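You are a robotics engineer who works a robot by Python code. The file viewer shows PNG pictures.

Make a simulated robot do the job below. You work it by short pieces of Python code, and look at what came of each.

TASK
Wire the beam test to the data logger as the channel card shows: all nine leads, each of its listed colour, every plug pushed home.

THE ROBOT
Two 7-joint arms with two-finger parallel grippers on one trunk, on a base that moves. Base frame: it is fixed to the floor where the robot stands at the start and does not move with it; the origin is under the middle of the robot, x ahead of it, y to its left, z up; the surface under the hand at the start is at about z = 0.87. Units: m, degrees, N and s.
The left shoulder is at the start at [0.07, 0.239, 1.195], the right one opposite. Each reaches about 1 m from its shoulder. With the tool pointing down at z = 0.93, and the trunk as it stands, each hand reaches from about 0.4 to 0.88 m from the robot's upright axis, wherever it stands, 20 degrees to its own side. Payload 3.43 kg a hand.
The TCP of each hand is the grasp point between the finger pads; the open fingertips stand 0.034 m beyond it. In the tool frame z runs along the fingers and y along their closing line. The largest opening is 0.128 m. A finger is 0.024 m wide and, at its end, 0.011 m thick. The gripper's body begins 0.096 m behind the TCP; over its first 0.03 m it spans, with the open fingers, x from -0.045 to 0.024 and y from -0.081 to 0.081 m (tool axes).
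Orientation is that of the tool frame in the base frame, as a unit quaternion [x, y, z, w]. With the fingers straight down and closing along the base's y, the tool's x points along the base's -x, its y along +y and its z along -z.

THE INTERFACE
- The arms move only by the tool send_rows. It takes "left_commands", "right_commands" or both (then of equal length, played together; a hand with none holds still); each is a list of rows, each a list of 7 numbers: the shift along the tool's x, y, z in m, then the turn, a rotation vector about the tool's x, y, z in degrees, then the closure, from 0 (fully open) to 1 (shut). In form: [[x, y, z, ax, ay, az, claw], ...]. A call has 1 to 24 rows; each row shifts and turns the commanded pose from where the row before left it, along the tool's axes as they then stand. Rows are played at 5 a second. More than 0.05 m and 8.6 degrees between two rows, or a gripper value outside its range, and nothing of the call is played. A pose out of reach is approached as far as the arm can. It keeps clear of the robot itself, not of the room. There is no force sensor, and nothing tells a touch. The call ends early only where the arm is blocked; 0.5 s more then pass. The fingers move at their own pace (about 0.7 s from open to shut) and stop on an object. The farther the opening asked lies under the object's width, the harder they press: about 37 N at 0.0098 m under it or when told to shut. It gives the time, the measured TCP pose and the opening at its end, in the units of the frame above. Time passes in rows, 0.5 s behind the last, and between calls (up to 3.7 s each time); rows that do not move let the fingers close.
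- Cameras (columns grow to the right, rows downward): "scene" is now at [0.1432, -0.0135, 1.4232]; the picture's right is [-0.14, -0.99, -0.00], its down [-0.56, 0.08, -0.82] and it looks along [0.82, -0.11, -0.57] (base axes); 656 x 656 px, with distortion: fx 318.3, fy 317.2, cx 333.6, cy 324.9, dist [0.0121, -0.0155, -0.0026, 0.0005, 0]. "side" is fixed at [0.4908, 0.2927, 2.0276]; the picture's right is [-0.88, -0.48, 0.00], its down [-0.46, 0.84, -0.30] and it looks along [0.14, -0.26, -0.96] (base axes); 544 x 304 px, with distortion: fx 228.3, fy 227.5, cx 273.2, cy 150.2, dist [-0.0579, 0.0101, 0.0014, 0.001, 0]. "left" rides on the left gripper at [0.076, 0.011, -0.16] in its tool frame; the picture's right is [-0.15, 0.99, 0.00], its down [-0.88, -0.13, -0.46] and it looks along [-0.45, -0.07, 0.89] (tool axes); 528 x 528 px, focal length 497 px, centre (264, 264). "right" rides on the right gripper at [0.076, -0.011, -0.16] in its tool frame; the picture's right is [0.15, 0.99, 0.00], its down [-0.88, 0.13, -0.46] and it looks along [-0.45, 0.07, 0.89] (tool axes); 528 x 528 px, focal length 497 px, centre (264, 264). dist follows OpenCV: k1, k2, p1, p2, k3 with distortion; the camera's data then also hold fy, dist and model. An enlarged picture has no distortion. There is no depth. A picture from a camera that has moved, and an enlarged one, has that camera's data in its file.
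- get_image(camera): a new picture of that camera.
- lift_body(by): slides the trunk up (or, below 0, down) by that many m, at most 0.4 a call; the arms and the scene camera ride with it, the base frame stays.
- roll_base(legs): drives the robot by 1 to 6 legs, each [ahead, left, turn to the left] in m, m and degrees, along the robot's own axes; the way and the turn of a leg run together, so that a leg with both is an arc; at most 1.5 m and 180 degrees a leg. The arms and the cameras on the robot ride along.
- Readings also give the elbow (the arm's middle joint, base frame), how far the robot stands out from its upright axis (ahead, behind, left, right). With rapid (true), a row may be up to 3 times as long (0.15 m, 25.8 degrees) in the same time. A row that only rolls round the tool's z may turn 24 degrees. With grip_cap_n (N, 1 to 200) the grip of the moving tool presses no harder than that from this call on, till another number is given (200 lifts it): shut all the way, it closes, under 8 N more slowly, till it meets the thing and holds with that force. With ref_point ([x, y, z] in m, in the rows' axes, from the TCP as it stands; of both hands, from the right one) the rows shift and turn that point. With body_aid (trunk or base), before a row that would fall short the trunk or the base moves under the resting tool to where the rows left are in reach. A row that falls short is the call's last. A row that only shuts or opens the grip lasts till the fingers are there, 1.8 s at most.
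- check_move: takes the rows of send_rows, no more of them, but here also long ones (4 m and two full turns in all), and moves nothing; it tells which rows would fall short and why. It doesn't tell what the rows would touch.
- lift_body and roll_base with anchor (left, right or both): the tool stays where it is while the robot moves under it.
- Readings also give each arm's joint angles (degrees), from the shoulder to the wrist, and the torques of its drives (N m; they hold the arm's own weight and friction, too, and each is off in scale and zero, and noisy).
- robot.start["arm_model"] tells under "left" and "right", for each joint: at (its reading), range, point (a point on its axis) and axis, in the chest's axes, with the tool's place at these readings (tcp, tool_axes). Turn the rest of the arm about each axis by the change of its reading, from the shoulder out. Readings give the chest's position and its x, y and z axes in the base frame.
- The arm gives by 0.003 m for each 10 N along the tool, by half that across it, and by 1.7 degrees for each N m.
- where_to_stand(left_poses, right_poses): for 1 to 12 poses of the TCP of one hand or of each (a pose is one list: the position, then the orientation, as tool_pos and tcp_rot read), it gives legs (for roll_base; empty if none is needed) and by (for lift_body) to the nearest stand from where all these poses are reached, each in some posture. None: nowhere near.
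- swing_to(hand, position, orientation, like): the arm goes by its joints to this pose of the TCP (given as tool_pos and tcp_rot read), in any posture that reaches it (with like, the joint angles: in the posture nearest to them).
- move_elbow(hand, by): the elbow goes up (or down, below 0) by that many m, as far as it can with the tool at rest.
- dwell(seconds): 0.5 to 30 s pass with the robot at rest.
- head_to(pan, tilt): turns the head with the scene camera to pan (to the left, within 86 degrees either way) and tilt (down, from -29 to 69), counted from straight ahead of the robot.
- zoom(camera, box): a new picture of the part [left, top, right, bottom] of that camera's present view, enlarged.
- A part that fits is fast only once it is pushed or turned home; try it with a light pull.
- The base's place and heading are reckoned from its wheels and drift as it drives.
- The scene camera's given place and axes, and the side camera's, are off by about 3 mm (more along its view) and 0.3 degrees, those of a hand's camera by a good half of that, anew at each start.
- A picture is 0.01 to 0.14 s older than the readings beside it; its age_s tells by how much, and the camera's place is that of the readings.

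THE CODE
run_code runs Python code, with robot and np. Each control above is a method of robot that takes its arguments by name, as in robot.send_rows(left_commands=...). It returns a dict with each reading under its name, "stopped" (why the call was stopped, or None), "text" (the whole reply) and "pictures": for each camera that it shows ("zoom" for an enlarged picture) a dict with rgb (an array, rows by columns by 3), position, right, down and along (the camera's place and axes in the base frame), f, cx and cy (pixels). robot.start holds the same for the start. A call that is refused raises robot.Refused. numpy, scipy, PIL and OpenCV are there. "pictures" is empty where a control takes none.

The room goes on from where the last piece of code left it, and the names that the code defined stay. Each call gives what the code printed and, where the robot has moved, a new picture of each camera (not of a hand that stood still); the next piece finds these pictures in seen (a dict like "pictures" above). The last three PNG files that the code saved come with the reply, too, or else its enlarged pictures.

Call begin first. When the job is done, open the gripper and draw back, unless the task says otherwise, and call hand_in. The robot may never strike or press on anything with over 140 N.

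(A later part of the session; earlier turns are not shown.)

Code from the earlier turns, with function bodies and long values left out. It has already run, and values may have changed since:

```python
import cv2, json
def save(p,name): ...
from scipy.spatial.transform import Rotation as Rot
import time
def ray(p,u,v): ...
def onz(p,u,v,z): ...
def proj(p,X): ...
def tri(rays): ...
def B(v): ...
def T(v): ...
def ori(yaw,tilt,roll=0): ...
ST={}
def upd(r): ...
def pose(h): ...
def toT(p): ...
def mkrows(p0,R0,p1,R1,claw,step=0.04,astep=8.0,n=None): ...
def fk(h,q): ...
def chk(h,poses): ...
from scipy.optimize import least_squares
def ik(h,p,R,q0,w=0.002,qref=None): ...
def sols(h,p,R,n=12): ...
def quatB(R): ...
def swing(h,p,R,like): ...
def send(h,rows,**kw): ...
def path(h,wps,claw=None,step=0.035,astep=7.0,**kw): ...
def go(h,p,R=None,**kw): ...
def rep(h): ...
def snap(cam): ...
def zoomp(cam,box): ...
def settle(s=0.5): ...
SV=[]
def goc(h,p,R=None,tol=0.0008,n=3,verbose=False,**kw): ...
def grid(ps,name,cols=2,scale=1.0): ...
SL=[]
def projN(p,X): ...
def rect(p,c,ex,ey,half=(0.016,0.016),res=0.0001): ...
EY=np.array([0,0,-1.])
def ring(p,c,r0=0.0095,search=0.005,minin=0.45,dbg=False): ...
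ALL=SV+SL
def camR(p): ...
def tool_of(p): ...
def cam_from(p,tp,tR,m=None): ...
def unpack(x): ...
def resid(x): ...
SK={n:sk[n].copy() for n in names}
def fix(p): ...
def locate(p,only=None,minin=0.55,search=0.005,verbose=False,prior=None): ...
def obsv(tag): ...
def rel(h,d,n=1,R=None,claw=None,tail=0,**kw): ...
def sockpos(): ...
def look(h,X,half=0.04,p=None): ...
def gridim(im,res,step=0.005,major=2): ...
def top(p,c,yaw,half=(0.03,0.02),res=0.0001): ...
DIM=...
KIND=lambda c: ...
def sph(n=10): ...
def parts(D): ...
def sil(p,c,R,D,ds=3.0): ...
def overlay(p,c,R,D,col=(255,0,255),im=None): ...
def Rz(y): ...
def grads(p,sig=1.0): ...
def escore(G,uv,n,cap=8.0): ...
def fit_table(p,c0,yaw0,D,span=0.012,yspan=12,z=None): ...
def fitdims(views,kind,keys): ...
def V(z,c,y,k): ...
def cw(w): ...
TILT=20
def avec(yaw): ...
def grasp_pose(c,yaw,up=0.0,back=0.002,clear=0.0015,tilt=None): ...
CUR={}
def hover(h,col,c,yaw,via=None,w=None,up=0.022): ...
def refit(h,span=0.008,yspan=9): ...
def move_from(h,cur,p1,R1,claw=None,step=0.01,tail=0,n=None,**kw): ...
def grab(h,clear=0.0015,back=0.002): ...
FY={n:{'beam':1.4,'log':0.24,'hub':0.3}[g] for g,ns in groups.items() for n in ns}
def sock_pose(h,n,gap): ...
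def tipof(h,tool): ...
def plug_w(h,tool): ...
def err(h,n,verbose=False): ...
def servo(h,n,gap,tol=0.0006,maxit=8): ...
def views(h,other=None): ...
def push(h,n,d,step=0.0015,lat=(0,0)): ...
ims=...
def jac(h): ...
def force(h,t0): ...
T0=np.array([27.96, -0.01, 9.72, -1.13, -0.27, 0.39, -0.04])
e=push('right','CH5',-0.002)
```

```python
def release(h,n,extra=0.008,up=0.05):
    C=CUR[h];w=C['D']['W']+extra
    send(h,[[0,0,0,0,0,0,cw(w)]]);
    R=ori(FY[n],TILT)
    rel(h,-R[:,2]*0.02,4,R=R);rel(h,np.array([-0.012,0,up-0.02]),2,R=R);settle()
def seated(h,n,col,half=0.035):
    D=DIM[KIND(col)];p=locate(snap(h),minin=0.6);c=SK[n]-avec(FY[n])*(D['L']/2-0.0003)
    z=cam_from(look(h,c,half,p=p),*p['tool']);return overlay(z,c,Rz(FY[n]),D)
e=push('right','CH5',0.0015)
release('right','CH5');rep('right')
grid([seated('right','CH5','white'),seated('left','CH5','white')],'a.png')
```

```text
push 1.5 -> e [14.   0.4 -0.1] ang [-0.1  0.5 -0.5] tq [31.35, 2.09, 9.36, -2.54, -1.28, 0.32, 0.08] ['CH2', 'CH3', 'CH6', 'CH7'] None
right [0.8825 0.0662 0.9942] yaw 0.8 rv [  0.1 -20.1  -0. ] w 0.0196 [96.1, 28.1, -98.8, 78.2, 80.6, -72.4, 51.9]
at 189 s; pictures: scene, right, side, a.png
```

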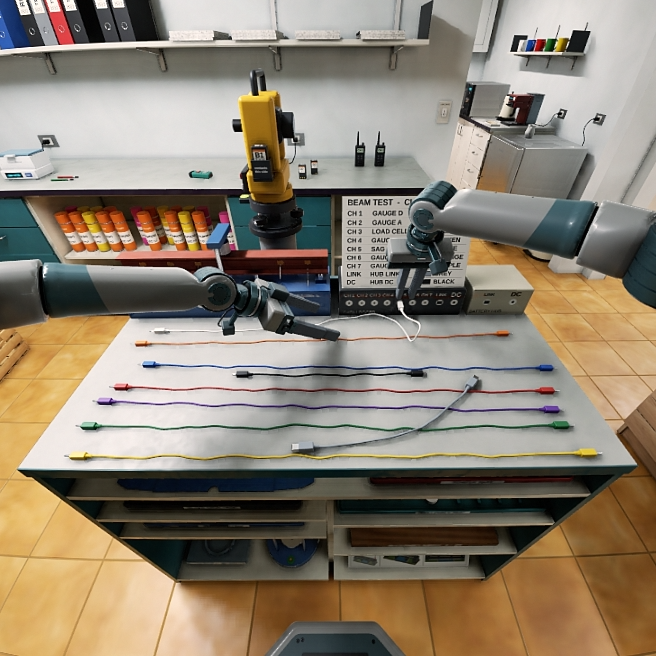

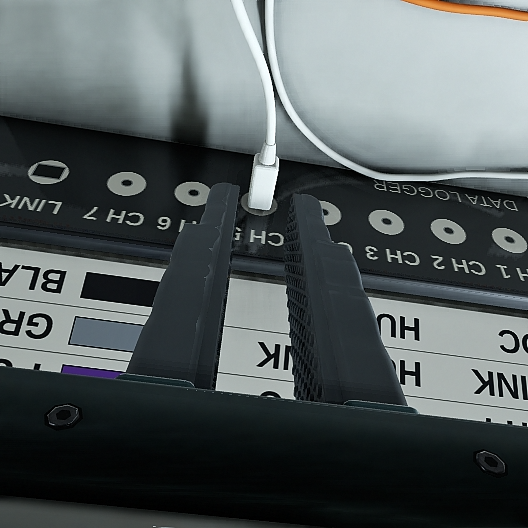

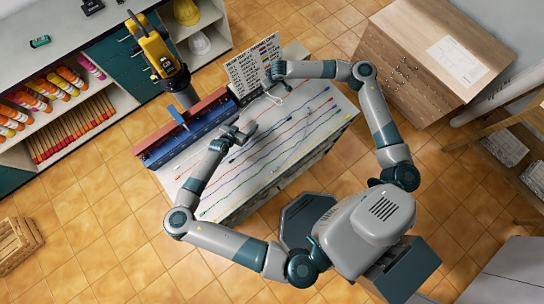

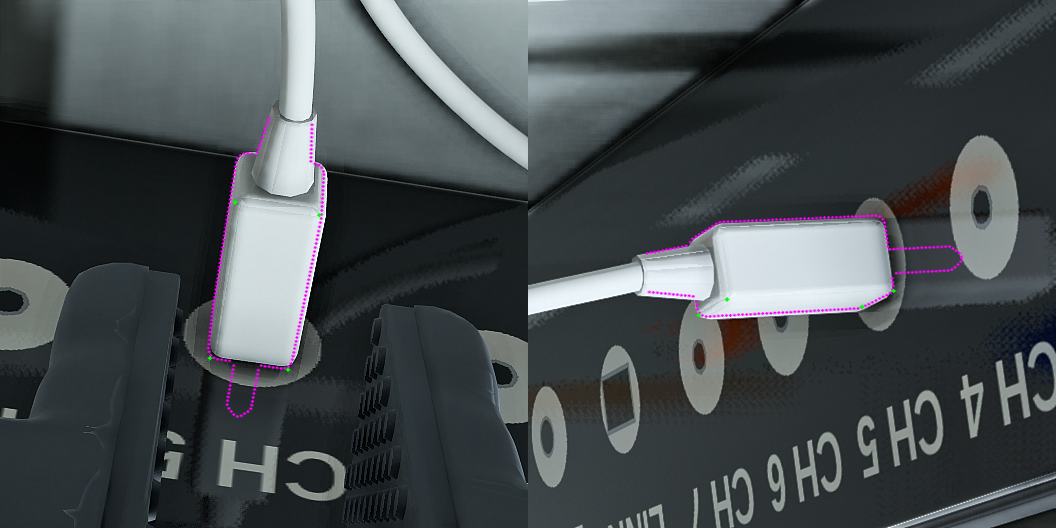

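```python
LOC=[locate(p,minin=0.75) for p in ALL]
def exof(n): y=np.radians(FY[n]);return np.array([np.sin(y),-np.cos(y),0])
def fmask(q,w):
    H,W=q['rgb'].shape[:2];m=np.zeros((H,W),np.uint8);tp,tR=q['tool']
    for s in(-1,1):
        for (z0,z1,t) in((-0.1,-0.008,0.018),(-0.008,0.035,0.012)):
            X=np.array([[x,s*y,z] for x in(-0.0135,0.0135) for y in(w/2-0.001,w/2+t) for z in(z0,z1)])
            cv2.fillConvexPoly(m,cv2.convexHull(projN(q,tp+X@tR.T).astype(np.int32)),1)
    X=np.array([[x,y,-0.096] for x in(-0.045,0.026) for y in(-0.07,0.07)]);uv=projN(q,tp+X@tR.T)
    a,b=uv[2],uv[3];d=b-a;nn=np.array([-d[1],d[0]]);nn*=np.sign(nn[1])
    cv2.fillConvexPoly(m,np.array([a-d,b+d,b+d+nn,a-d+nn]).astype(np.int32),1)
    return m
def visible(q,m,c,ex,half):
    X=np.array([c+a*half[0]*ex+b*half[1]*EY for a in(-1,-.5,0,.5,1) for b in(-1,0,1)])
    if ((X-q['position'])@q['along']).min()<0.05: return False
    uv=np.round(projN(q,X)).astype(int);H,W=m.shape
    if uv.min()<2 or uv[:,0].max()>W-3 or uv[:,1].max()>H-3: return False
    return not m[uv[:,1],uv[:,0]].any()
RES=0.0002;HALF=(0.008,0.007)
def gray(im): return cv2.GaussianBlur(im.astype(np.float32).mean(2),(0,0),1.5)
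cands=[]
for n0,lo,hi in(('LOAD',-0.245,0.245),('CH5',-0.15,0.16),('HDC',-0.10,0.015)):
    for s in np.arange(lo,hi,0.012):
        for dz in (0.0245,-0.032):
            cands.append((SK[n0]+s*exof(n0)+[0,0,dz],exof(n0)))
MS=[fmask(q,0.128) for q in LOC];FEAT=[]
for c,ex in cands:
    ims=[(gray(rect(q,c,ex,EY,HALF,RES)),np.linalg.norm(c-q['position'])) for q,m in zip(LOC,MS) if len(q['obs'])>=2 and visible(q,m,c,ex,HALF)]
    if not ims: continue
    t=np.mean([(i-i.mean())/i.std() for i,_ in ims],0);sd=np.mean([i.std() for i,_ in ims])
    gx,gy=np.gradient(t);ev=np.linalg.eigvalsh([[(gx*gx).mean(),(gx*gy).mean()],[(gx*gy).mean(),(gy*gy).mean()]])
    if sd>13 and ev[0]>0.008: FEAT.append((c,ex,t.astype(np.float32),len(ims)))
print(len(cands),len(FEAT));print([(round(f[0][1],3),round(f[0][2],2),f[3]) for f in FEAT])
def match(q,f,sr=0.004):
    c,ex,t,_=f;g=gray(rect(q,c,ex,EY,(HALF[0]+sr,HALF[1]+sr),RES));r=cv2.matchTemplate(g,t,cv2.TM_CCOEFF_NORMED)
    i,j=np.unravel_index(r.argmax(),r.shape)
    if r[i,j]<0.85 or not(0<i<r.shape[0]-1 and 0<j<r.shape[1]-1): return None
    sub=lambda a,b,c:0.5*(a-c)/(a-2*b+c)
    dy=i+sub(r[i-1,j],r[i,j],r[i+1,j])-r.shape[0]//2;dx=j+sub(r[i,j-1],r[i,j],r[i,j+1])-r.shape[1]//2
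    return projN(q,c+RES*(dx*ex+dy*EY))
def locate2(p,w=None,verbose=False,minin=0.6):
    q=fix(p) if 'raw' not in p else p;h=q['cam'];w=ST[h+'_gripper_width'] if w is None else w
    m=fmask(q,w);tp,tR=q['tool'];obs=[];pts=[]
    for n,c in SK.items():
        if (c-q['position'])@q['along']<0.05: continue
        uv=projN(q,c)
        if not(12<uv[0]<516 and 12<uv[1]<380): continue
        o=ring(q,c,r0=0.00975,minin=minin)
        if o and abs(o['r']-0.00975)<0.0004: obs.append((n,o['uv'],o['inl']));pts.append((c,o['uv'],0.15 if o['inl']>0.8 else 0.3))
    nf=0
    for f in FEAT:
        if visible(q,m,f[0],f[1],HALF):
            uv=match(q,f)
            if uv is not None: pts.append((f[0],uv,0.3));nf+=1
    if len(pts)<1: q['obs']=[];return q
    X=np.array([a for a,_,_ in pts]);U=np.array([a for _,a,_ in pts]);sg=np.array([a for _,_,a in pts])[:,None]
    def f(x):
        c=cam_from(q,tp+x[:3],Rot.from_rotvec(x[3:]).as_matrix()@tR);r=((projN(c,X)-U)/sg).ravel()
        return np.r_[np.sign(r)*np.sqrt(8*(np.sqrt(1+r*r/4)-1)),x[:3]/0.0009,x[3:]/np.radians(0.12)]
    s=least_squares(f,np.zeros(6),x_scale=0.001)
    out=cam_from(q,tp+s.x[:3],Rot.from_rotvec(s.x[3:]).as_matrix()@tR);out['obs']=obs+[('t%d'%nf,0,0)]
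    out['rms']=float(np.sqrt(((projN(out,X)-U)**2).mean()))
    if verbose: print([o[0] for o in out['obs']],'dx',(s.x[:3]*1000).round(1),np.degrees(s.x[3:]).round(2),'rms %.2f'%out['rms'])
    return out
q0=CUR['right']['last'];t0=time.time();q1=locate2(q0['raw'],w=0.0108,verbose=True);print(time.time()-t0,(tipof('right',q1['tool'])-SK['CH5'])*1000,(tipof('right',q0['tool'])-SK['CH5'])*1000)
for p in(SL[1],SV[8]): locate2(p,w=0.128,verbose=True)
def err(h,n,verbose=False):
    p=locate2(snap(h),verbose=verbose);e=Rz(FY[n]).T@(tipof(h,p['tool'])-SK[n]);CUR[h]['last']=p
    return e,p
```

```text
154 89
[(np.float64(0.774), np.float64(0.94), 1), (np.float64(0.762), np.float64(0.94), 3), (np.float64(0.75), np.float64(0.94), 3), (np.float64(0.738), np.float64(0.94), 3), (np.float64(0.726), np.float64(0.94), 3), (np.float64(0.714), np.float64(0.94), 3), (np.float64(0.702), np.float64(0.94), 3), (np.float64(0.69), np.float64(0.94), 3), (np.float64(0.678), np.float64(0.94), 3), (np.float64(0.666), np.float64(0.94), 3), (np.float64(0.654), np.float64(0.94), 2), (np.float64(0.642), np.float64(0.94), 3), (np.float64(0.63), np.float64(0.94), 4), (np.float64(0.618), np.float64(0.94), 2), (np.float64(0.606), np.float64(0.94), 3), (np.float64(0.594), np.float64(0.94), 4), (np.float64(0.582), np.float64(0.94), 4), (np.float64(0.57), np.float64(0.94), 4), (np.float64(0.558), np.float64(0.94), 4), (np.float64(0.546), np.float64(0.94), 4), (np.float64(0.534), np.float64(0.94), 4), (np.float64(0.522), np.float64(0.94), 4), (np.float64(0.51), np.float64(0.94), 5), (np.float64(0.498), np.float64(0.94), 4), (np.float64(0.486), np.float64(0.94), 5), (np.float64(0.474), np.float64(0.94), 5), (np.float64(0.462), np.float64(0.94), 4), (np.float64(0.45), np.float64(0.94), 3), (np.float64(0.438),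 np.float64(0.94), 3), (np.float64(0.426), np.float64(0.94), 3), (np.float64(0.414), np.float64(0.94), 3), (np.float64(0.402), np.float64(0.94), 3), (np.float64(0.39), np.float64(0.94), 4), (np.float64(0.378), np.float64(0.94), 4), (np.float64(0.366), np.float64(0.94), 3), (np.float64(0.354), np.float64(0.94), 3), (np.float64(0.342), np.float64(0.94), 3), (np.float64(0.33), np.float64(0.94), 2), (np.float64(0.318), np.float64(0.94), 2), (np.float64(0.306), np.float64(0.94), 2), (np.float64(0.294), np.float64(0.94), 3), (np.float64(0.217), np.float64(0.94), 3), (np.float64(0.217), np.float64(0.88), 3), (np.float64(0.205), np.float64(0.94), 4), (np.float64(0.205), np.float64(0.88), 2), (np.float64(0.193), np.float64(0.94), 3), (np.float64(0.193), np.float64(0.88), 4), (np.float64(0.181), np.float64(0.94), 4), (np.float64(0.181), np.float64(0.88), 4), (np.float64(0.169), np.float64(0.94), 4), (np.float64(0.169), np.float64(0.88), 5), (np.float64(0.157), np.float64(0.94), 4), (np.float64(0.157), np.float64(0.88), 4), (np.float64(0.145), np.float64(0.94), 4), (np.float64(0.145), np.float64(0.88), 4), (np.float64(0.133), np.float64(0.94), 4), (np.float64(0.133), np.float64(0.88), 4), (np.float64(0.121), np.float64(0.94), 4), (np.float64(0.109), np.float64(0.94), 5), (np.float64(0.097), np.float64(0.94), 4), (np.float64(0.085), np.float64(0.94), 5), (np.float64(0.073), np.float64(0.94), 4), (np.float64(0.061), np.float64(0.94), 4), (np.float64(0.049), np.float64(0.94), 4), (np.float64(0.037), np.float64(0.94), 5), (np.float64(0.025), np.float64(0.94), 5), (np.float64(0.013), np.float64(0.94), 5), (np.float64(0.001), np.float64(0.94), 5), (np.float64(-0.011), np.float64(0.94), 5), (np.float64(-0.023), np.float64(0.94), 5), (np.float64(-0.035), np.float64(0.94), 4), (np.float64(-0.047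), np.float64(0.94), 4), (np.float64(-0.059), np.float64(0.94), 5), (np.float64(-0.071), np.float64(0.94), 5), (np.float64(-0.083), np.float64(0.94), 5), (np.float64(-0.138), np.float64(0.88), 5), (np.float64(-0.15), np.float64(0.94), 3), (np.float64(-0.15), np.float64(0.88), 5), (np.float64(-0.162), np.float64(0.94), 4), (np.float64(-0.162), np.float64(0.88), 4), (np.float64(-0.174), np.float64(0.94), 4), (np.float64(-0.174), np.float64(0.88), 5), (np.float64(-0.186), np.float64(0.88), 4), (np.float64(-0.198), np.float64(0.88), 4), (np.float64(-0.21), np.float64(0.88), 3), (np.float64(-0.222), np.float64(0.94), 3), (np.float64(-0.222), np.float64(0.88), 3), (np.float64(-0.234), np.float64(0.94), 3), (np.float64(-0.246), np.float64(0.94), 3)]
['CH2', 'CH3', 'CH6', 'CH7', 't11'] dx [ 0.  -1.4 -0.6] [-0.02  0.01  0.  ] rms 0.03
0.18685436248779297 [14.0051  0.4006 -0.1245] [13.9986  0.417  -0.1103]
['B', 'C', 'LOAD', 'SAG', 't12'] dx [1.  0.3 1.5] [ 0.08 -0.06  0.05] rms 0.10
['HLINK', 'HDC', 't14'] dx [0.4 0.5 0.7] [-0.04  0.02  0.  ] rms 0.06
at 189 s; pictures: none, as the robot has not moved
```

```python
ZT=0.8712
for k in('jack','dc'): DIM[k].update(W=0.0118,H=0.012)
def grab(h,clear=0.002,back=0.002):
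    C=CUR[h];p,R=grasp_pose(C['c'],C['yaw'],clear=clear,back=back)
    r=move_from(h,C['pic']['tool'],p,R,step=0.006,tail=1);zr=[pose(h)[0][2]]
    pre=fix(look(h,C['c'],0.03));c,y,s=fit_table(pre,C['c'],C['yaw'],C['D'],span=0.005,yspan=3)
    tp,tR=pre['tool'];zr.append(tp[2]);o=tR.T@(c-tp);print('before closing: plug in tool',(o*1000).round(1),'score %.2f'%s)
    al=(c-(tp+0.034*tR[:,2]))@avec(y)
    if abs(o[1])>0.0025 or abs(al-back)>0.0018:
        p,R=grasp_pose(c,y,clear=clear,back=back);p[2]=tp[2]
        move_from(h,(tp,tR),p,tR,step=0.004,tail=1);zr=[pose(h)[0][2]]
        pre=fix(look(h,c,0.03));c,y,s=fit_table(pre,c,y,C['D'],span=0.004,yspan=3);tp,tR=pre['tool'];zr.append(tp[2])
        print('corrected: plug in tool',(tR.T@(c-tp)*1000).round(1),'score %.2f'%s)
    send(h,[[0,0,0,0,0,0,1.0]],grip_cap_n=200);settle();rep(h);zr.append(pose(h)[0][2])
    z=fix(look(h,c,0.03));tp,tR=z['tool'];zr.append(tp[2]);print('z',np.round(zr,4))
    z=cam_from(z,np.array([tp[0],tp[1],np.mean(zr)]),tR);tp,tR=z['tool']
    c=c-tR[:,1]*(tR[:,1]@(c-tp));a=np.cross(tR[:,1],[0,0,1]);y=np.degrees(np.arctan2(a[1],a[0]))
    c,y,s=fit_hand(z,c,y,C['D'])
    C['hand']=(tR.T@(c-tp),tR.T@Rz(y));C['gpic']=z;C['gw']=ST[h+'_gripper_width']
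    print('closed: plug in tool',(C['hand'][0]*1000).round(1),'yaw in hand %.1f score %.2f'%(y-np.degrees(np.arctan2(a[1],a[0])),s))
    return [pre['rgb'],overlay(z,c,Rz(y),C['D'])]
def fit_hand(p,c,yaw,D):
    c=np.array(c,float);c[2]=ZT+D['H']/2;y0=yaw
    for sig,sa,sl,st,ys in[(2.0,0.004,0.0012,0.0003,[0]),(1.0,0.0005,0.0005,0.0001,[-1,-0.5,0,0.5,1])]:
        G=grads(p,sig);best=(-1,);a=avec(y0);b=avec(y0+90)
        off=np.array([i*a+j*b for i in np.arange(-sa,sa+1e-9,st) for j in np.arange(-sl,sl+1e-9,st)])
        for dy in ys:
            R=Rz(y0+dy);S_=sil(p,c,R,D,2.5)
            keep=(S_[:,5]>0)|((np.abs(S_[:,1])<D['W']/2-0.002)&(np.abs(S_[:,0])>D['L']/2-0.002));S_=S_[keep]
            w=np.where(S_[:,5]==0,2.0,1.0)
            sc=(escore(G,projN(p,c+off[:,None]+(S_[:,:3]@R.T)[None]),S_[:,3:5],cap=12/sig)*w).sum(1)/w.sum()-0.01*abs(dy);i=sc.argmax()
            if sc[i]>best[0]: best=(sc[i],c+off[i],y0+dy)
        _,c,yaw=best
    return c,yaw,best[0]
def push(h,n,d,step=0.0015,lat=(0,0)):
    C=CUR[h];p=C['last'];r=rel(h,Rz(FY[n])@np.array([d,lat[0],lat[1]]),max(1,int(np.ceil(abs(d)/step))),R=p['tool'][1],tail=1)
    e,p=err(h,n);F=force(h,C['T0']);C['cmd']+=d;C['F']=F
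    print('  push %.1f -> e'%(d*1000),(e*1000).round(1),'F',F.round(0),'rms %.2f'%p.get('rms',-1),r['stopped'] or '');return e
def insert(h,n,fmax=24):
    C=CUR[h];PL=C['D']['PL'];e,p=err(h,n);C['T0']=np.array(ST[h+'_joint torques']);C['cmd']=e[0]
    e=push(h,n,0.0048-e[0])
    if e[0]<0.0015: e=push(h,n,0.002)
    if e[0]<0.002:
        print('did not enter');push(h,n,-0.004-C['cmd']);return False
    e=push(h,n,PL+0.002-C['cmd']);ok=False
    for i in range(8):
        if C['F'][0]>fmax: break
        e2=push(h,n,0.002);de=e2[0]-e[0];e=e2
        if e[0]>PL-0.001 and de<0.00025 and C['F'][0]>11: ok=True;break
    home=e[0]
    if not ok:
        print('not home');push(h,n,e[0]-C['cmd']);return False
    e=push(h,n,e[0]-C['cmd']-0.0015,step=0.003)
    if C['F'][0]>-1.0: e=push(h,n,-0.0012)
    held=e[0]>home-0.0004;print('home at %.1f, held %s'%(home*1000,held))
    e=push(h,n,0.0025 if held else 0.009)
    return held
def seated(h,n,col,half=0.035):
    D=DIM[KIND(col)];p=locate2(snap(h));c=SK[n]-avec(FY[n])*(D['L']/2-0.0003)
    z=cam_from(look(h,c,half,p=p),*p['tool']);return overlay(z,c,Rz(FY[n]),D)
path('left',[((0.74,0.42,1.04),ori(-50,45)),((0.72,0.62,1.05),ori(0,20))]);rep('left')
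im=hover('right','orange',(0.8437,-0.1896,0.877),-88,via=[((0.82,0.0,1.02),ori(-10,20)),((0.81,-0.18,1.0),ori(-88,20))])
grid([im]+grab('right'),'a.png',cols=3)
```

```text
left [0.7243 0.6203 1.0519] yaw -0.1 rv [  0.1 -19.9  -0. ] w 0.1021 [123.1, 58.1, -122.9, 108.9, 89.7, -67.1, 48.6]
right [ 0.8425 -0.1785  0.9341] yaw -88.3 rv [  0.2 -20.   -0. ] w 0.0229 [92.5, 36.3, -102.6, 64.6, 78.7, -89.9, 117.3]
plug [ 0.8446 -0.1875  0.8772] yaw -88.0 score 0.57
before closing: plug in tool [-1.5 -0.3 32.8] score 0.57
right [ 0.8449 -0.176   0.9068] yaw -87.8 rv [ -0.2 -20.1   0. ] w 0.011 [90.1, 35.8, -103.3, 64.1, 77.8, -87.0, 117.9]
z [0.9069 0.9075 0.9068 0.9069]
closed: plug in tool [-1.8 -0.2 32.4] yaw in hand -0.5 score 0.54
at 200 s; pictures: scene, right, left, side, a.png
```

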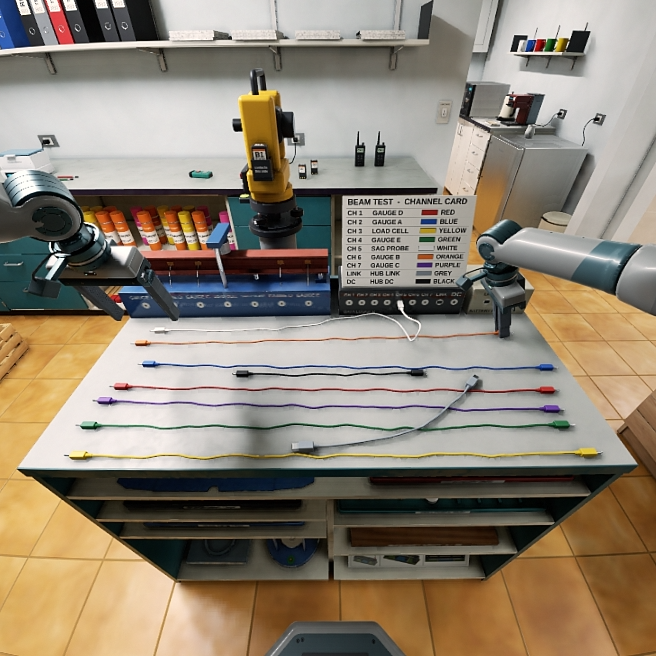

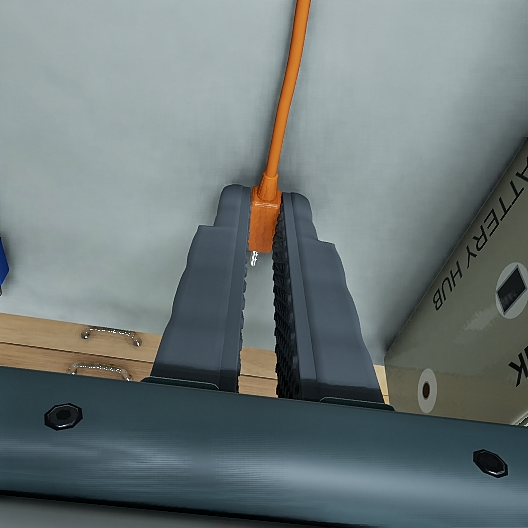

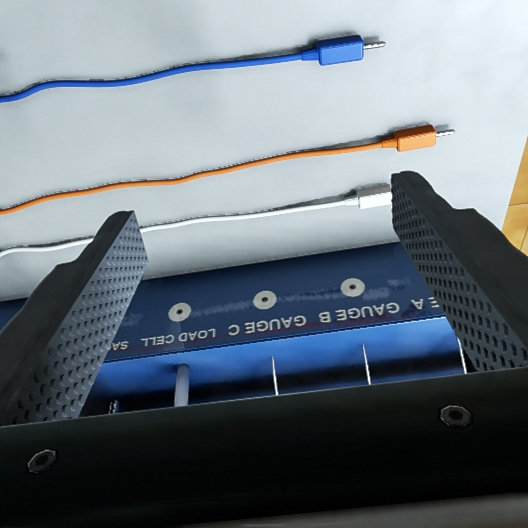

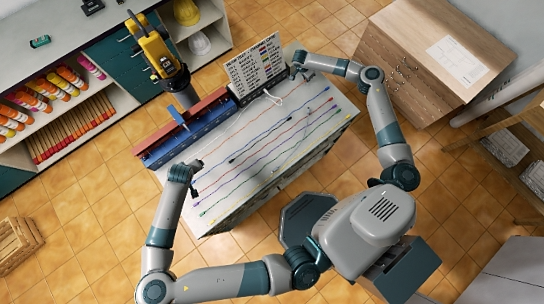

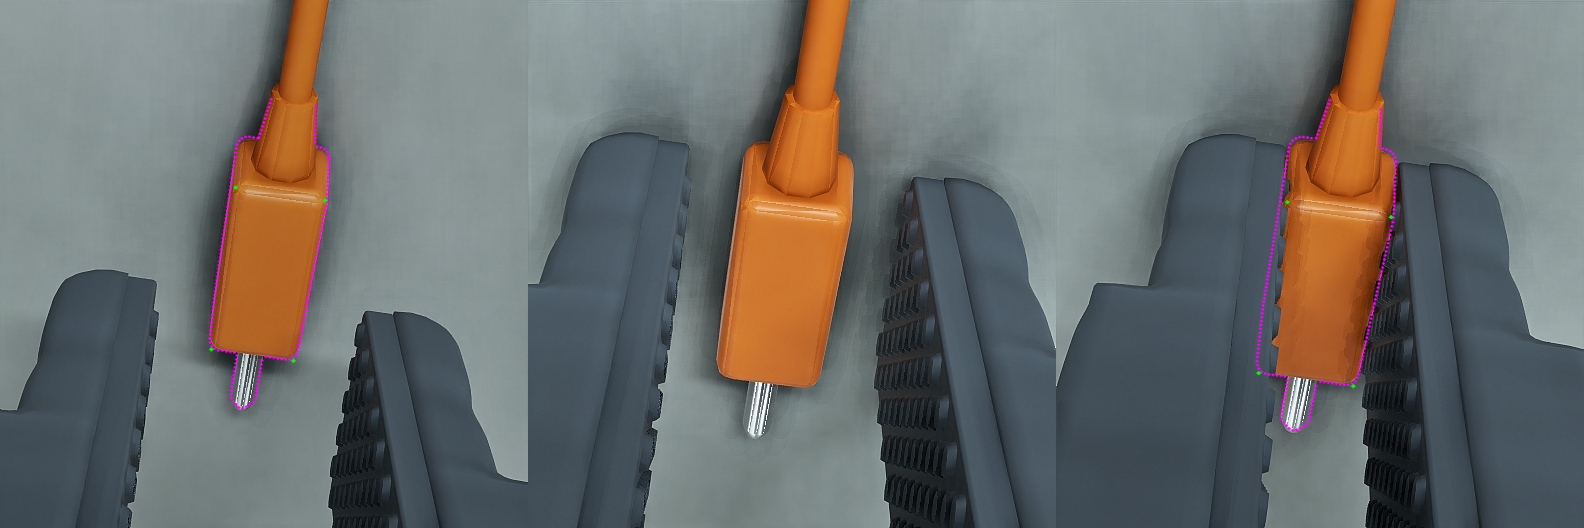

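```python
def carry(h,n,via,lift=0.05):
    p0,R0=pose(h);ps_,Rs_=sock_pose(h,n,0.012)
    r=path(h,[(p0+[0,0,lift],R0)]+list(via)+[(ps_+[-0.012,0,0.035],Rs_)],step=0.022,astep=5)
    if r['stopped']: return False
    r=path(h,[(ps_+[-0.002,0,0.008],Rs_),(ps_,Rs_)],step=0.01);settle();rep(h)
    return not r['stopped']
def align(h,n):
    return servo(h,n,0.007,tol=0.0012) and servo(h,n,0.0025,tol=0.0007)
ok=carry('right','CH6',[((0.82,-0.10,0.99),ori(-50,20)),((0.83,0.0,0.99),ori(-10,20))]) and align('right','CH6');print(ok)
grid(views('right'),'a.png',cols=1)
```

```text
right [0.8745 0.0317 0.946 ] yaw 0.7 rv [  0.1 -20.1  -0. ] w 0.011 [94.1, 32.1, -101.0, 81.0, 78.7, -68.7, 51.9]
  e [-13.1  -0.7   0.3] ['CH3', 'CH4', 'LINK', 't9']
  e [-5.8  1.2 -0.3] ['CH3', 'CH4', 'CH7', 'LINK', 't9']
  e [-5.8  1.2 -0.3] ['CH3', 'CH4', 'CH7', 'LINK', 't9']
  e [-2.5 -0.3 -0.2] ['CH3', 'CH4', 'CH7', 'LINK', 't9']
True
at 208 s; pictures: scene, right, side, a.png
```

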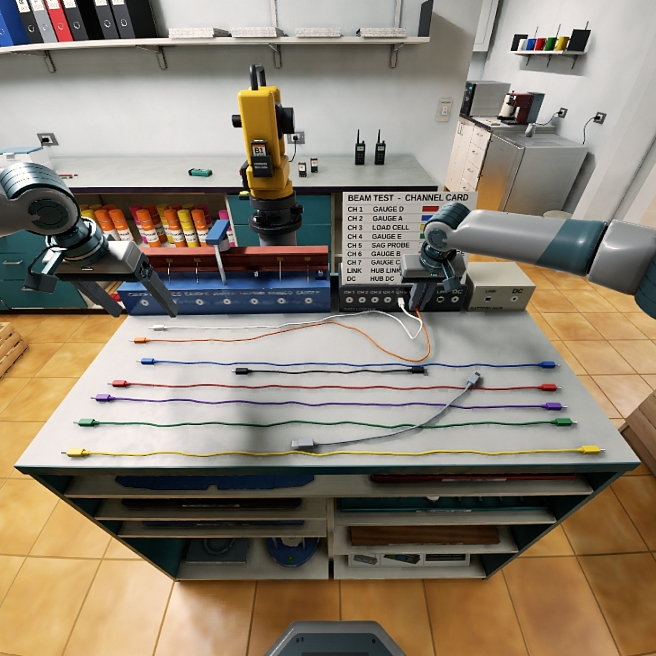

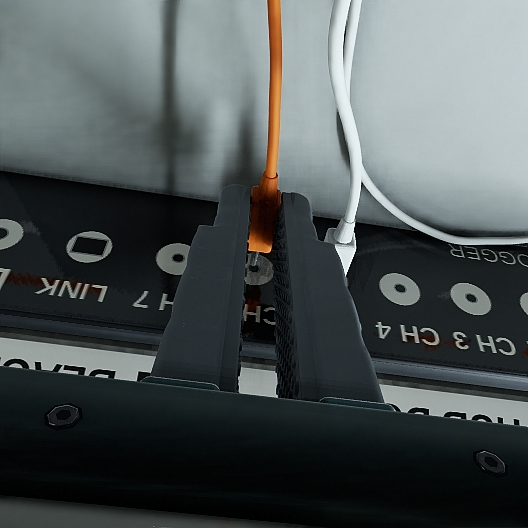

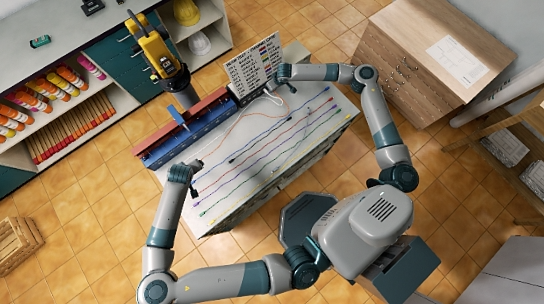

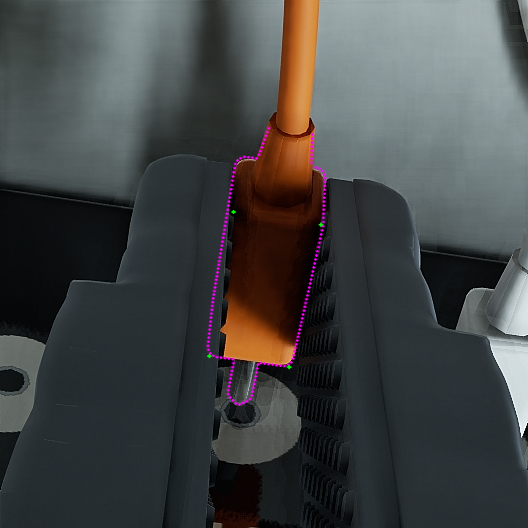

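```python
ok=insert('right','CH6');ims=views('right')
if ok:
    release('right','CH6');ims.append(seated('right','CH6','orange'))
grid(ims,'a.png')
```

```text
push 7.3 -> e [ 4.   0.2 -0.5] F [ 2. -2. -0.] rms 0.06 
  push 10.9 -> e [13.3  0.3 -0.5] F [ 8. -0. -0.] rms 0.03 
  push 2.0 -> e [14.1  0.3 -0.6] F [10. -0.  0.] rms 0.05 
  push 2.0 -> e [14.1  0.3 -0.6] F [14.  0. -0.] rms 0.04 
  push -7.1 -> e [14.1  0.3 -0.5] F [1. 0. 0.] rms 0.04 
  push -1.2 -> e [14.1  0.2 -0.5] F [-5. -1.  3.] rms 0.04 
home at 14.1, held True
  push 2.5 -> e [14.1  0.3 -0.5] F [ 1. -1.  2.] rms 0.05
at 218 s; pictures: scene, right, side, a.png
```

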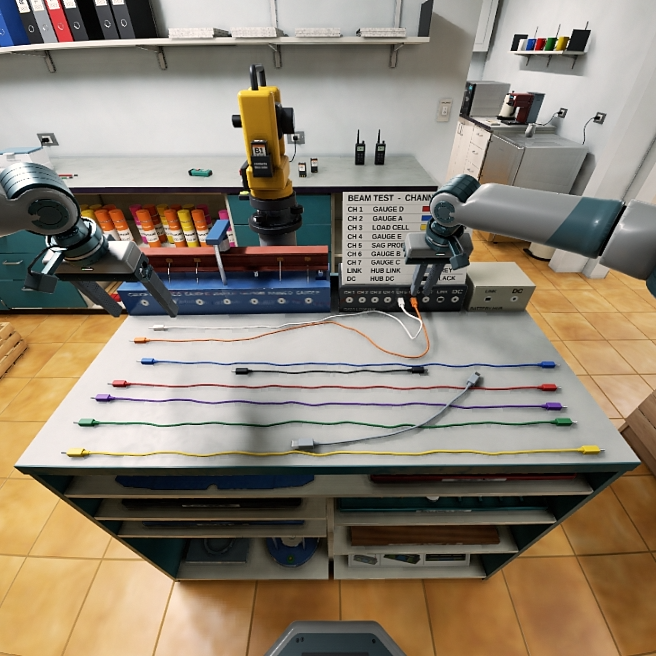

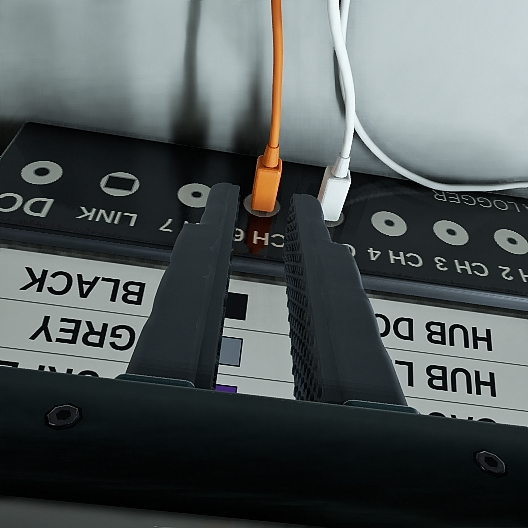

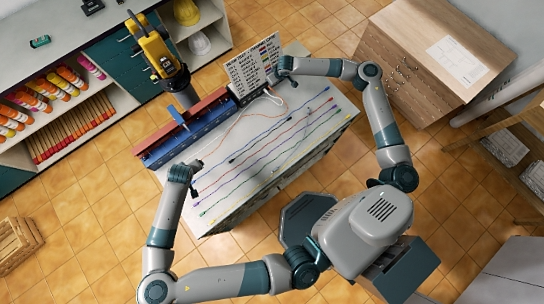

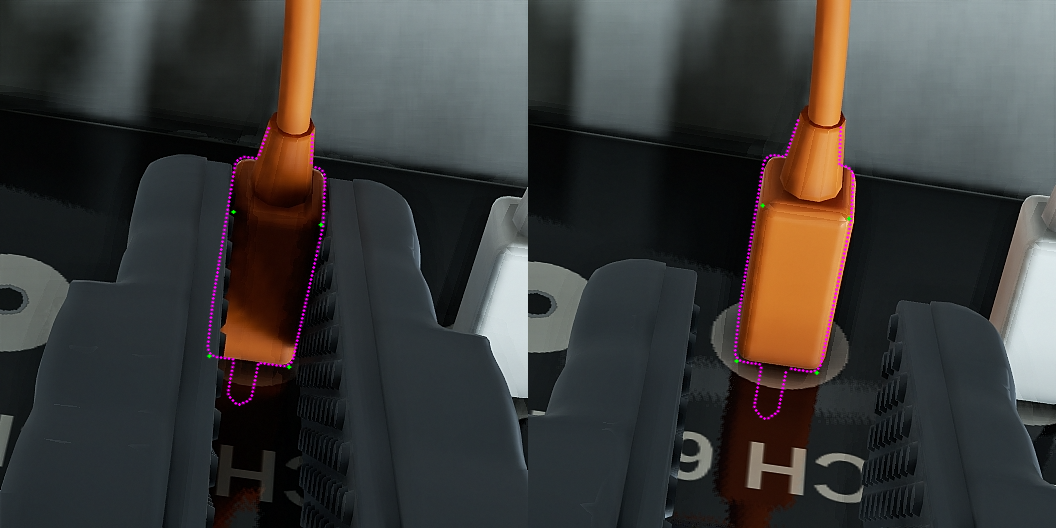

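```python
im=hover('right','blue',(0.7262,-0.2392,0.877),-91,via=[((0.80,-0.02,1.03),ori(-10,20)),((0.73,-0.2,1.0),ori(-88,20))])
grid([im]+grab('right'),'a.png',cols=3,scale=0.7)
```

```text
right [ 0.7236 -0.2247  0.9273] yaw -91.0 rv [ -0.3 -19.7   0.1] w 0.0226 [96.2, 54.1, -105.6, 92.8, 77.6, -91.6, 130.5]
plug [ 0.7258 -0.2376  0.8772] yaw -90.7 score 0.54
before closing: plug in tool [-3.4 -1.7 36.7] score 0.51
corrected: plug in tool [-1.1 -0.5 36.6] score 0.51
right [ 0.7264 -0.2275  0.9103] yaw -90.6 rv [  0.2 -20.3  -0. ] w 0.0108 [94.4, 53.3, -105.8, 91.5, 76.6, -90.6, 130.0]
z [0.9104 0.9111 0.9103 0.911 ]
closed: plug in tool [-1.1 -0.1 36.1] yaw in hand 0.0 score 0.45
at 226 s; pictures: scene, right, side, a.png
```

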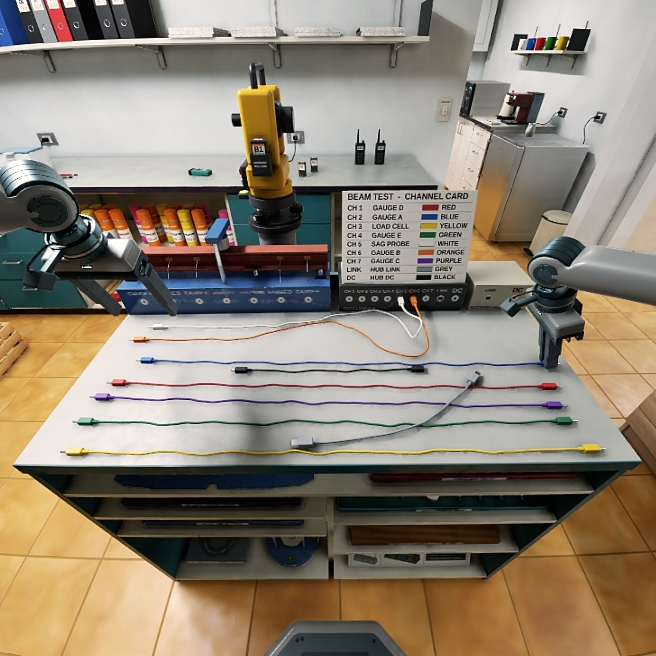

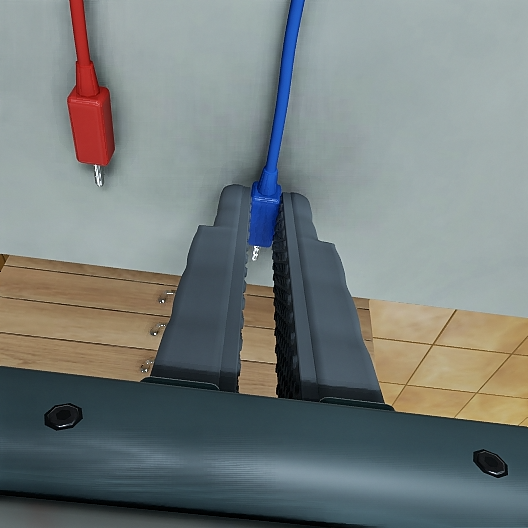

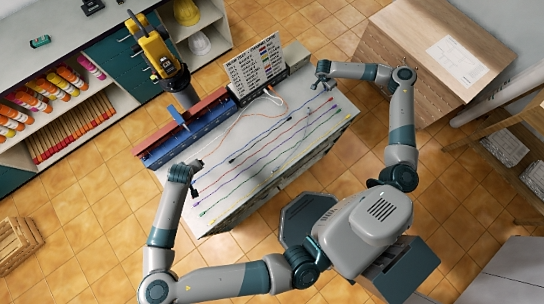

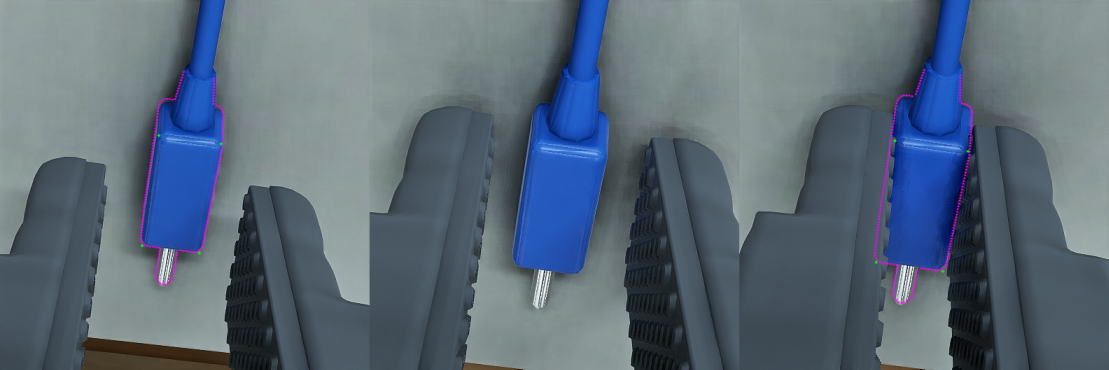

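```python
def grab(h,clear=0.0012,back=0.002):
    C=CUR[h];p,R=grasp_pose(C['c'],C['yaw'],clear=clear,back=back);c,y=C['c'],C['yaw']
    r=move_from(h,C['pic']['tool'],p,R,step=0.006,tail=1)
    for it in range(4):
        zr=[pose(h)[0][2]]
        pre=fix(look(h,c,0.03));c,y,s=fit_table(pre,c,y,C['D'],span=0.005,yspan=3)
        tp,tR=pre['tool'];zr.append(tp[2]);o=tR.T@(c-tp);print('before closing: plug in tool',(o*1000).round(1),'z %.4f score %.2f'%(np.mean(zr),s))
        al=(c-(tp+0.034*tR[:,2]))@avec(y);p,R=grasp_pose(c,y,clear=clear,back=back);dz=p[2]-np.mean(zr)
        if it==3 or (abs(o[1])<0.0025 and abs(al-back)<0.0018 and -0.0012<dz<0.002): break
        p[2]=tp[2]+dz
        move_from(h,(tp,tR),p,tR,step=0.004,tail=1)
    send(h,[[0,0,0,0,0,0,1.0]],grip_cap_n=200);settle();rep(h);zr.append(pose(h)[0][2])
    z=fix(look(h,c,0.03));tp,tR=z['tool'];zr.append(tp[2]);print('z',np.round(zr,4))
    z=cam_from(z,np.array([tp[0],tp[1],np.mean(zr)]),tR);tp,tR=z['tool']
    c=c-tR[:,1]*(tR[:,1]@(c-tp));a=np.cross(tR[:,1],[0,0,1]);y=np.degrees(np.arctan2(a[1],a[0]))
    c,y,s=fit_hand(z,c,y,C['D'])
    C['hand']=(tR.T@(c-tp),tR.T@Rz(y));C['gpic']=z;C['gw']=ST[h+'_gripper_width'];C['c']=c;C['yaw']=y
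    print('closed: plug in tool',(C['hand'][0]*1000).round(1),'yaw in hand %.1f score %.2f'%(y-np.degrees(np.arctan2(a[1],a[0])),s))
    return [pre['rgb'],overlay(z,c,Rz(y),C['D'])]
send('right',[[0,0,0,0,0,0,cw(0.023)]]);settle();im=refit('right')
ims=grab('right')
grid(ims,'a.png',scale=0.7)
```

```text
plug [ 0.728  -0.2399  0.8772] yaw -90.7 score 0.52
before closing: plug in tool [-3.3  0.  35.3] z 0.9083 score 0.51
right [ 0.726  -0.2253  0.9074] yaw -90.6 rv [  0.4 -19.9  -0.1] w 0.0109 [94.1, 53.2, -105.6, 91.2, 77.0, -90.3, 129.7]
z [0.9074 0.9093 0.9074 0.9094]
closed: plug in tool [-2.7  0.  34.1] yaw in hand -0.5 score 0.45
at 229 s; pictures: scene, side, a.png
```

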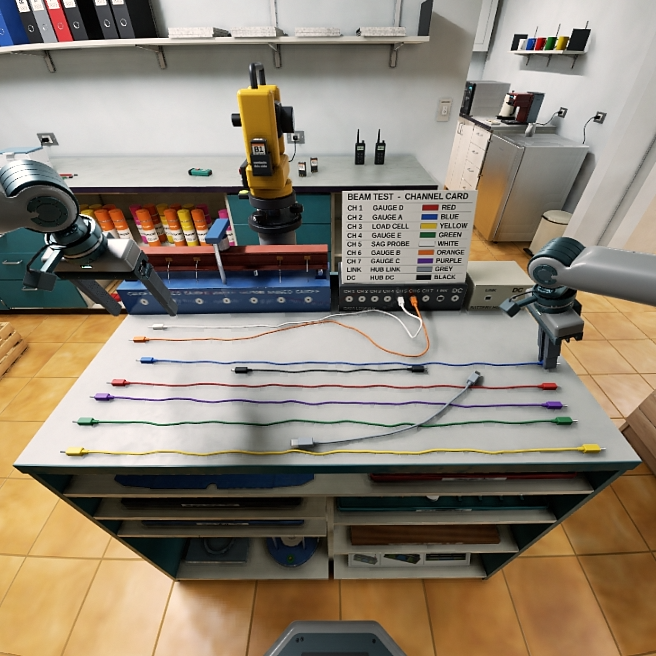

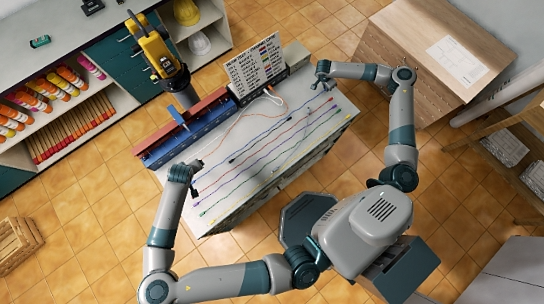

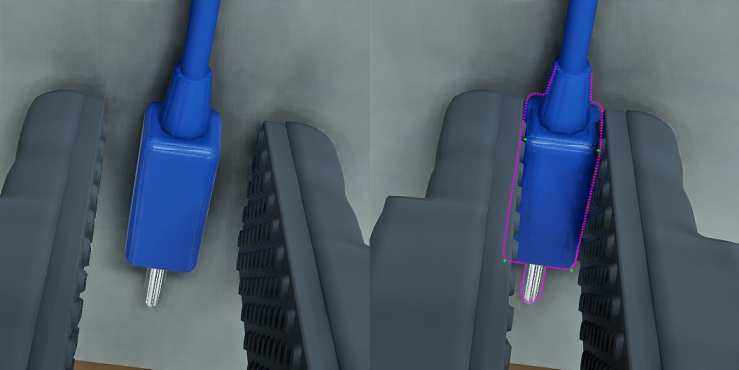

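```python
ok=carry('right','CH2',[((0.75,-0.14,1.08),ori(-70,20)),((0.79,0.06,1.2),ori(-40,20)),((0.85,0.14,1.15),ori(-15,20)),((0.86,0.17,1.04),ori(0,20))],lift=0.03) and align('right','CH2');print(ok)
grid(views('right'),'a.png',cols=1)
```

```text
right [0.8746 0.1667 0.9474] yaw 1.1 rv [ -0.2 -19.5   0. ] w 0.0109 [92.0, 18.1, -97.0, 75.2, 76.5, -73.4, 59.2]
  e [-11.1  -0.5   0.2] ['CH4', 'CH5', 't4']
  e [-7.2  0.1 -0.3] ['CH3', 'CH4', 'CH5', 't4']
  e [-7.2  0.1 -0.3] ['CH3', 'CH4', 'CH5', 't4']
  e [-3.8  1.2 -0.6] ['CH3', 'CH4', 't4']
  e [-2.8 -0.8 -0.4] ['CH3', 'CH4', 'CH5', 't4']
  e [-2.3  0.1  1.1] ['CH3', 'CH4', 'CH5', 't4']
  e [-2.1  0.1  1.2] ['CH3', 'CH4', 'CH5', 't4']
  e [-1.5  0.  -0.3] ['CH3', 'CH4', 't4']
True
at 243 s; pictures: scene, right, side, a.png
```

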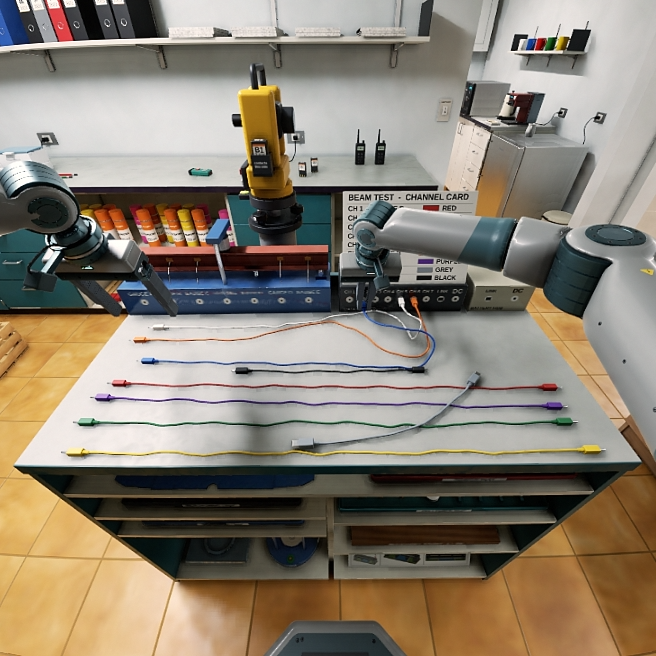

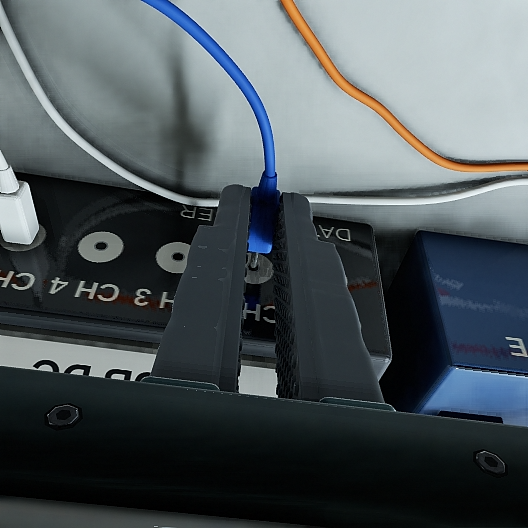

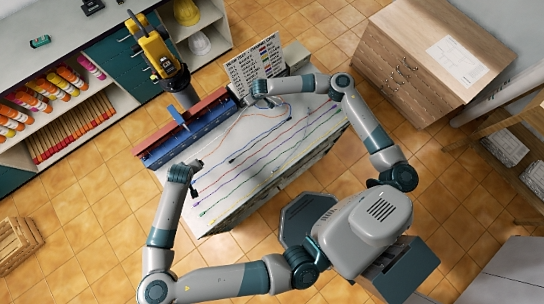

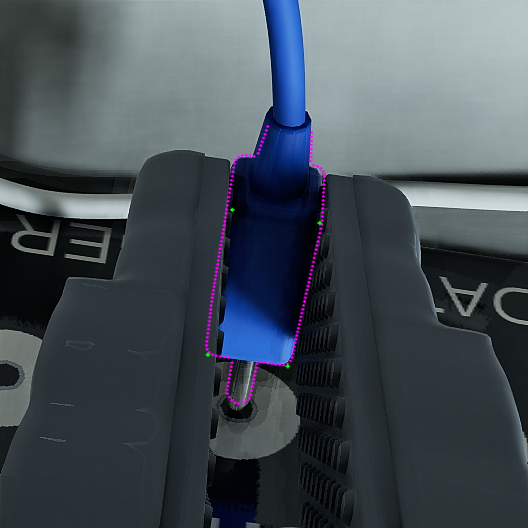

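```python
def finish(h,n,**kw):
    ok=insert(h,n,**kw);ims=views(h)
    if ok:
        release(h,n);ims.append(seated(h,n,CUR[h]['col']))
    return ok,ims
ok,ims=finish('right','CH2');grid(ims,'a.png',scale=0.7)
if ok:
    path('right',[((0.78,0.12,1.03),ori(0,20)),((0.68,0.02,1.02),ori(0,10))],claw=0.0);settle()
```

```text
push 6.3 -> e [ 3.6  0.2 -1. ] F [3. 0. 1.] rms 0.06 
  push 10.9 -> e [12.4  0.3 -0.9] F [8. 1. 0.] rms 0.05 
  push 2.0 -> e [13.2  0.3 -0.8] F [9. 1. 0.] rms 0.05 
  push 2.0 -> e [13.5  0.3 -0.9] F [12.  1. -0.] rms 0.06 
  push 2.0 -> e [13.5  0.3 -0.8] F [17.  1.  0.] rms 0.06 
  push -9.7 -> e [13.4  0.3 -0.7] F [-5.  1.  1.] rms 0.05 
home at 13.5, held True
  push 2.5 -> e [13.4  0.3 -0.7] F [1. 1. 1.] rms 0.05
at 256 s; pictures: scene, right, side, a.png
```

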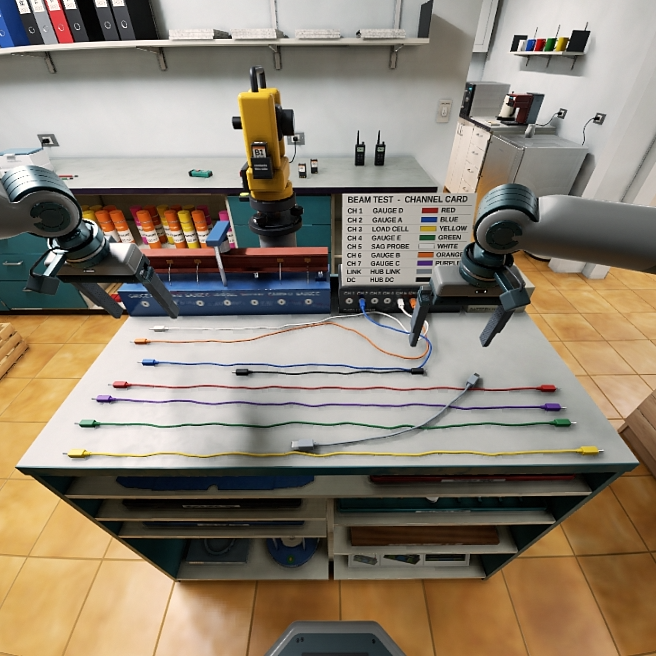

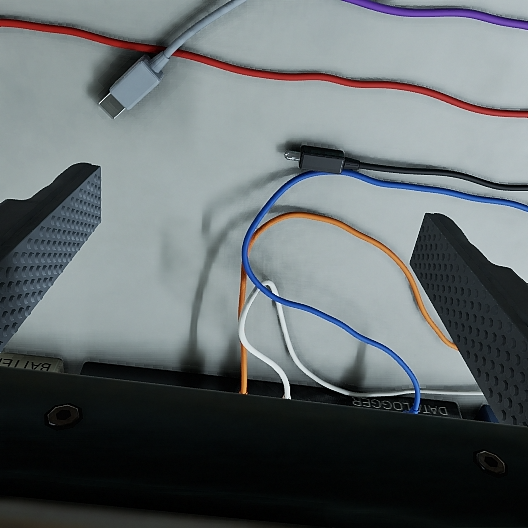

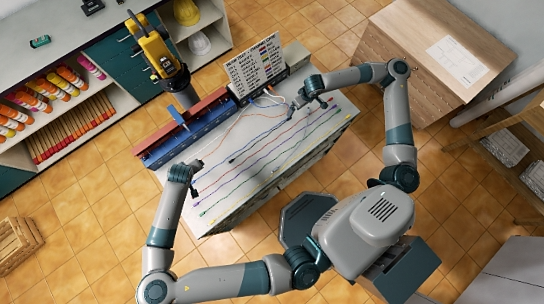

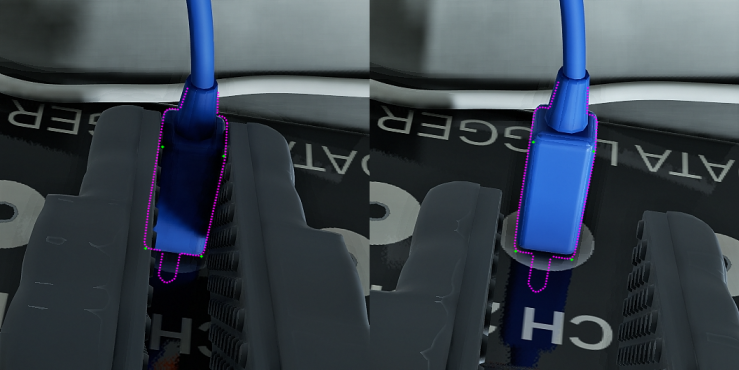

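```python
im=hover('right','grey',(0.6803,-0.055,0.878),-42,up=0.026)
grid([im],'a.png',cols=1)
```

```text
right [ 0.6707 -0.0476  0.9357] yaw -42.0 rv [  0.1 -19.7  -0. ] w 0.0258 [94.0, 49.0, -101.2, 119.9, 69.9, -89.6, 114.4]
plug [ 0.6794 -0.0538  0.8784] yaw -43.7 score 0.50
at 259 s; pictures: scene, right, side, a.png
```

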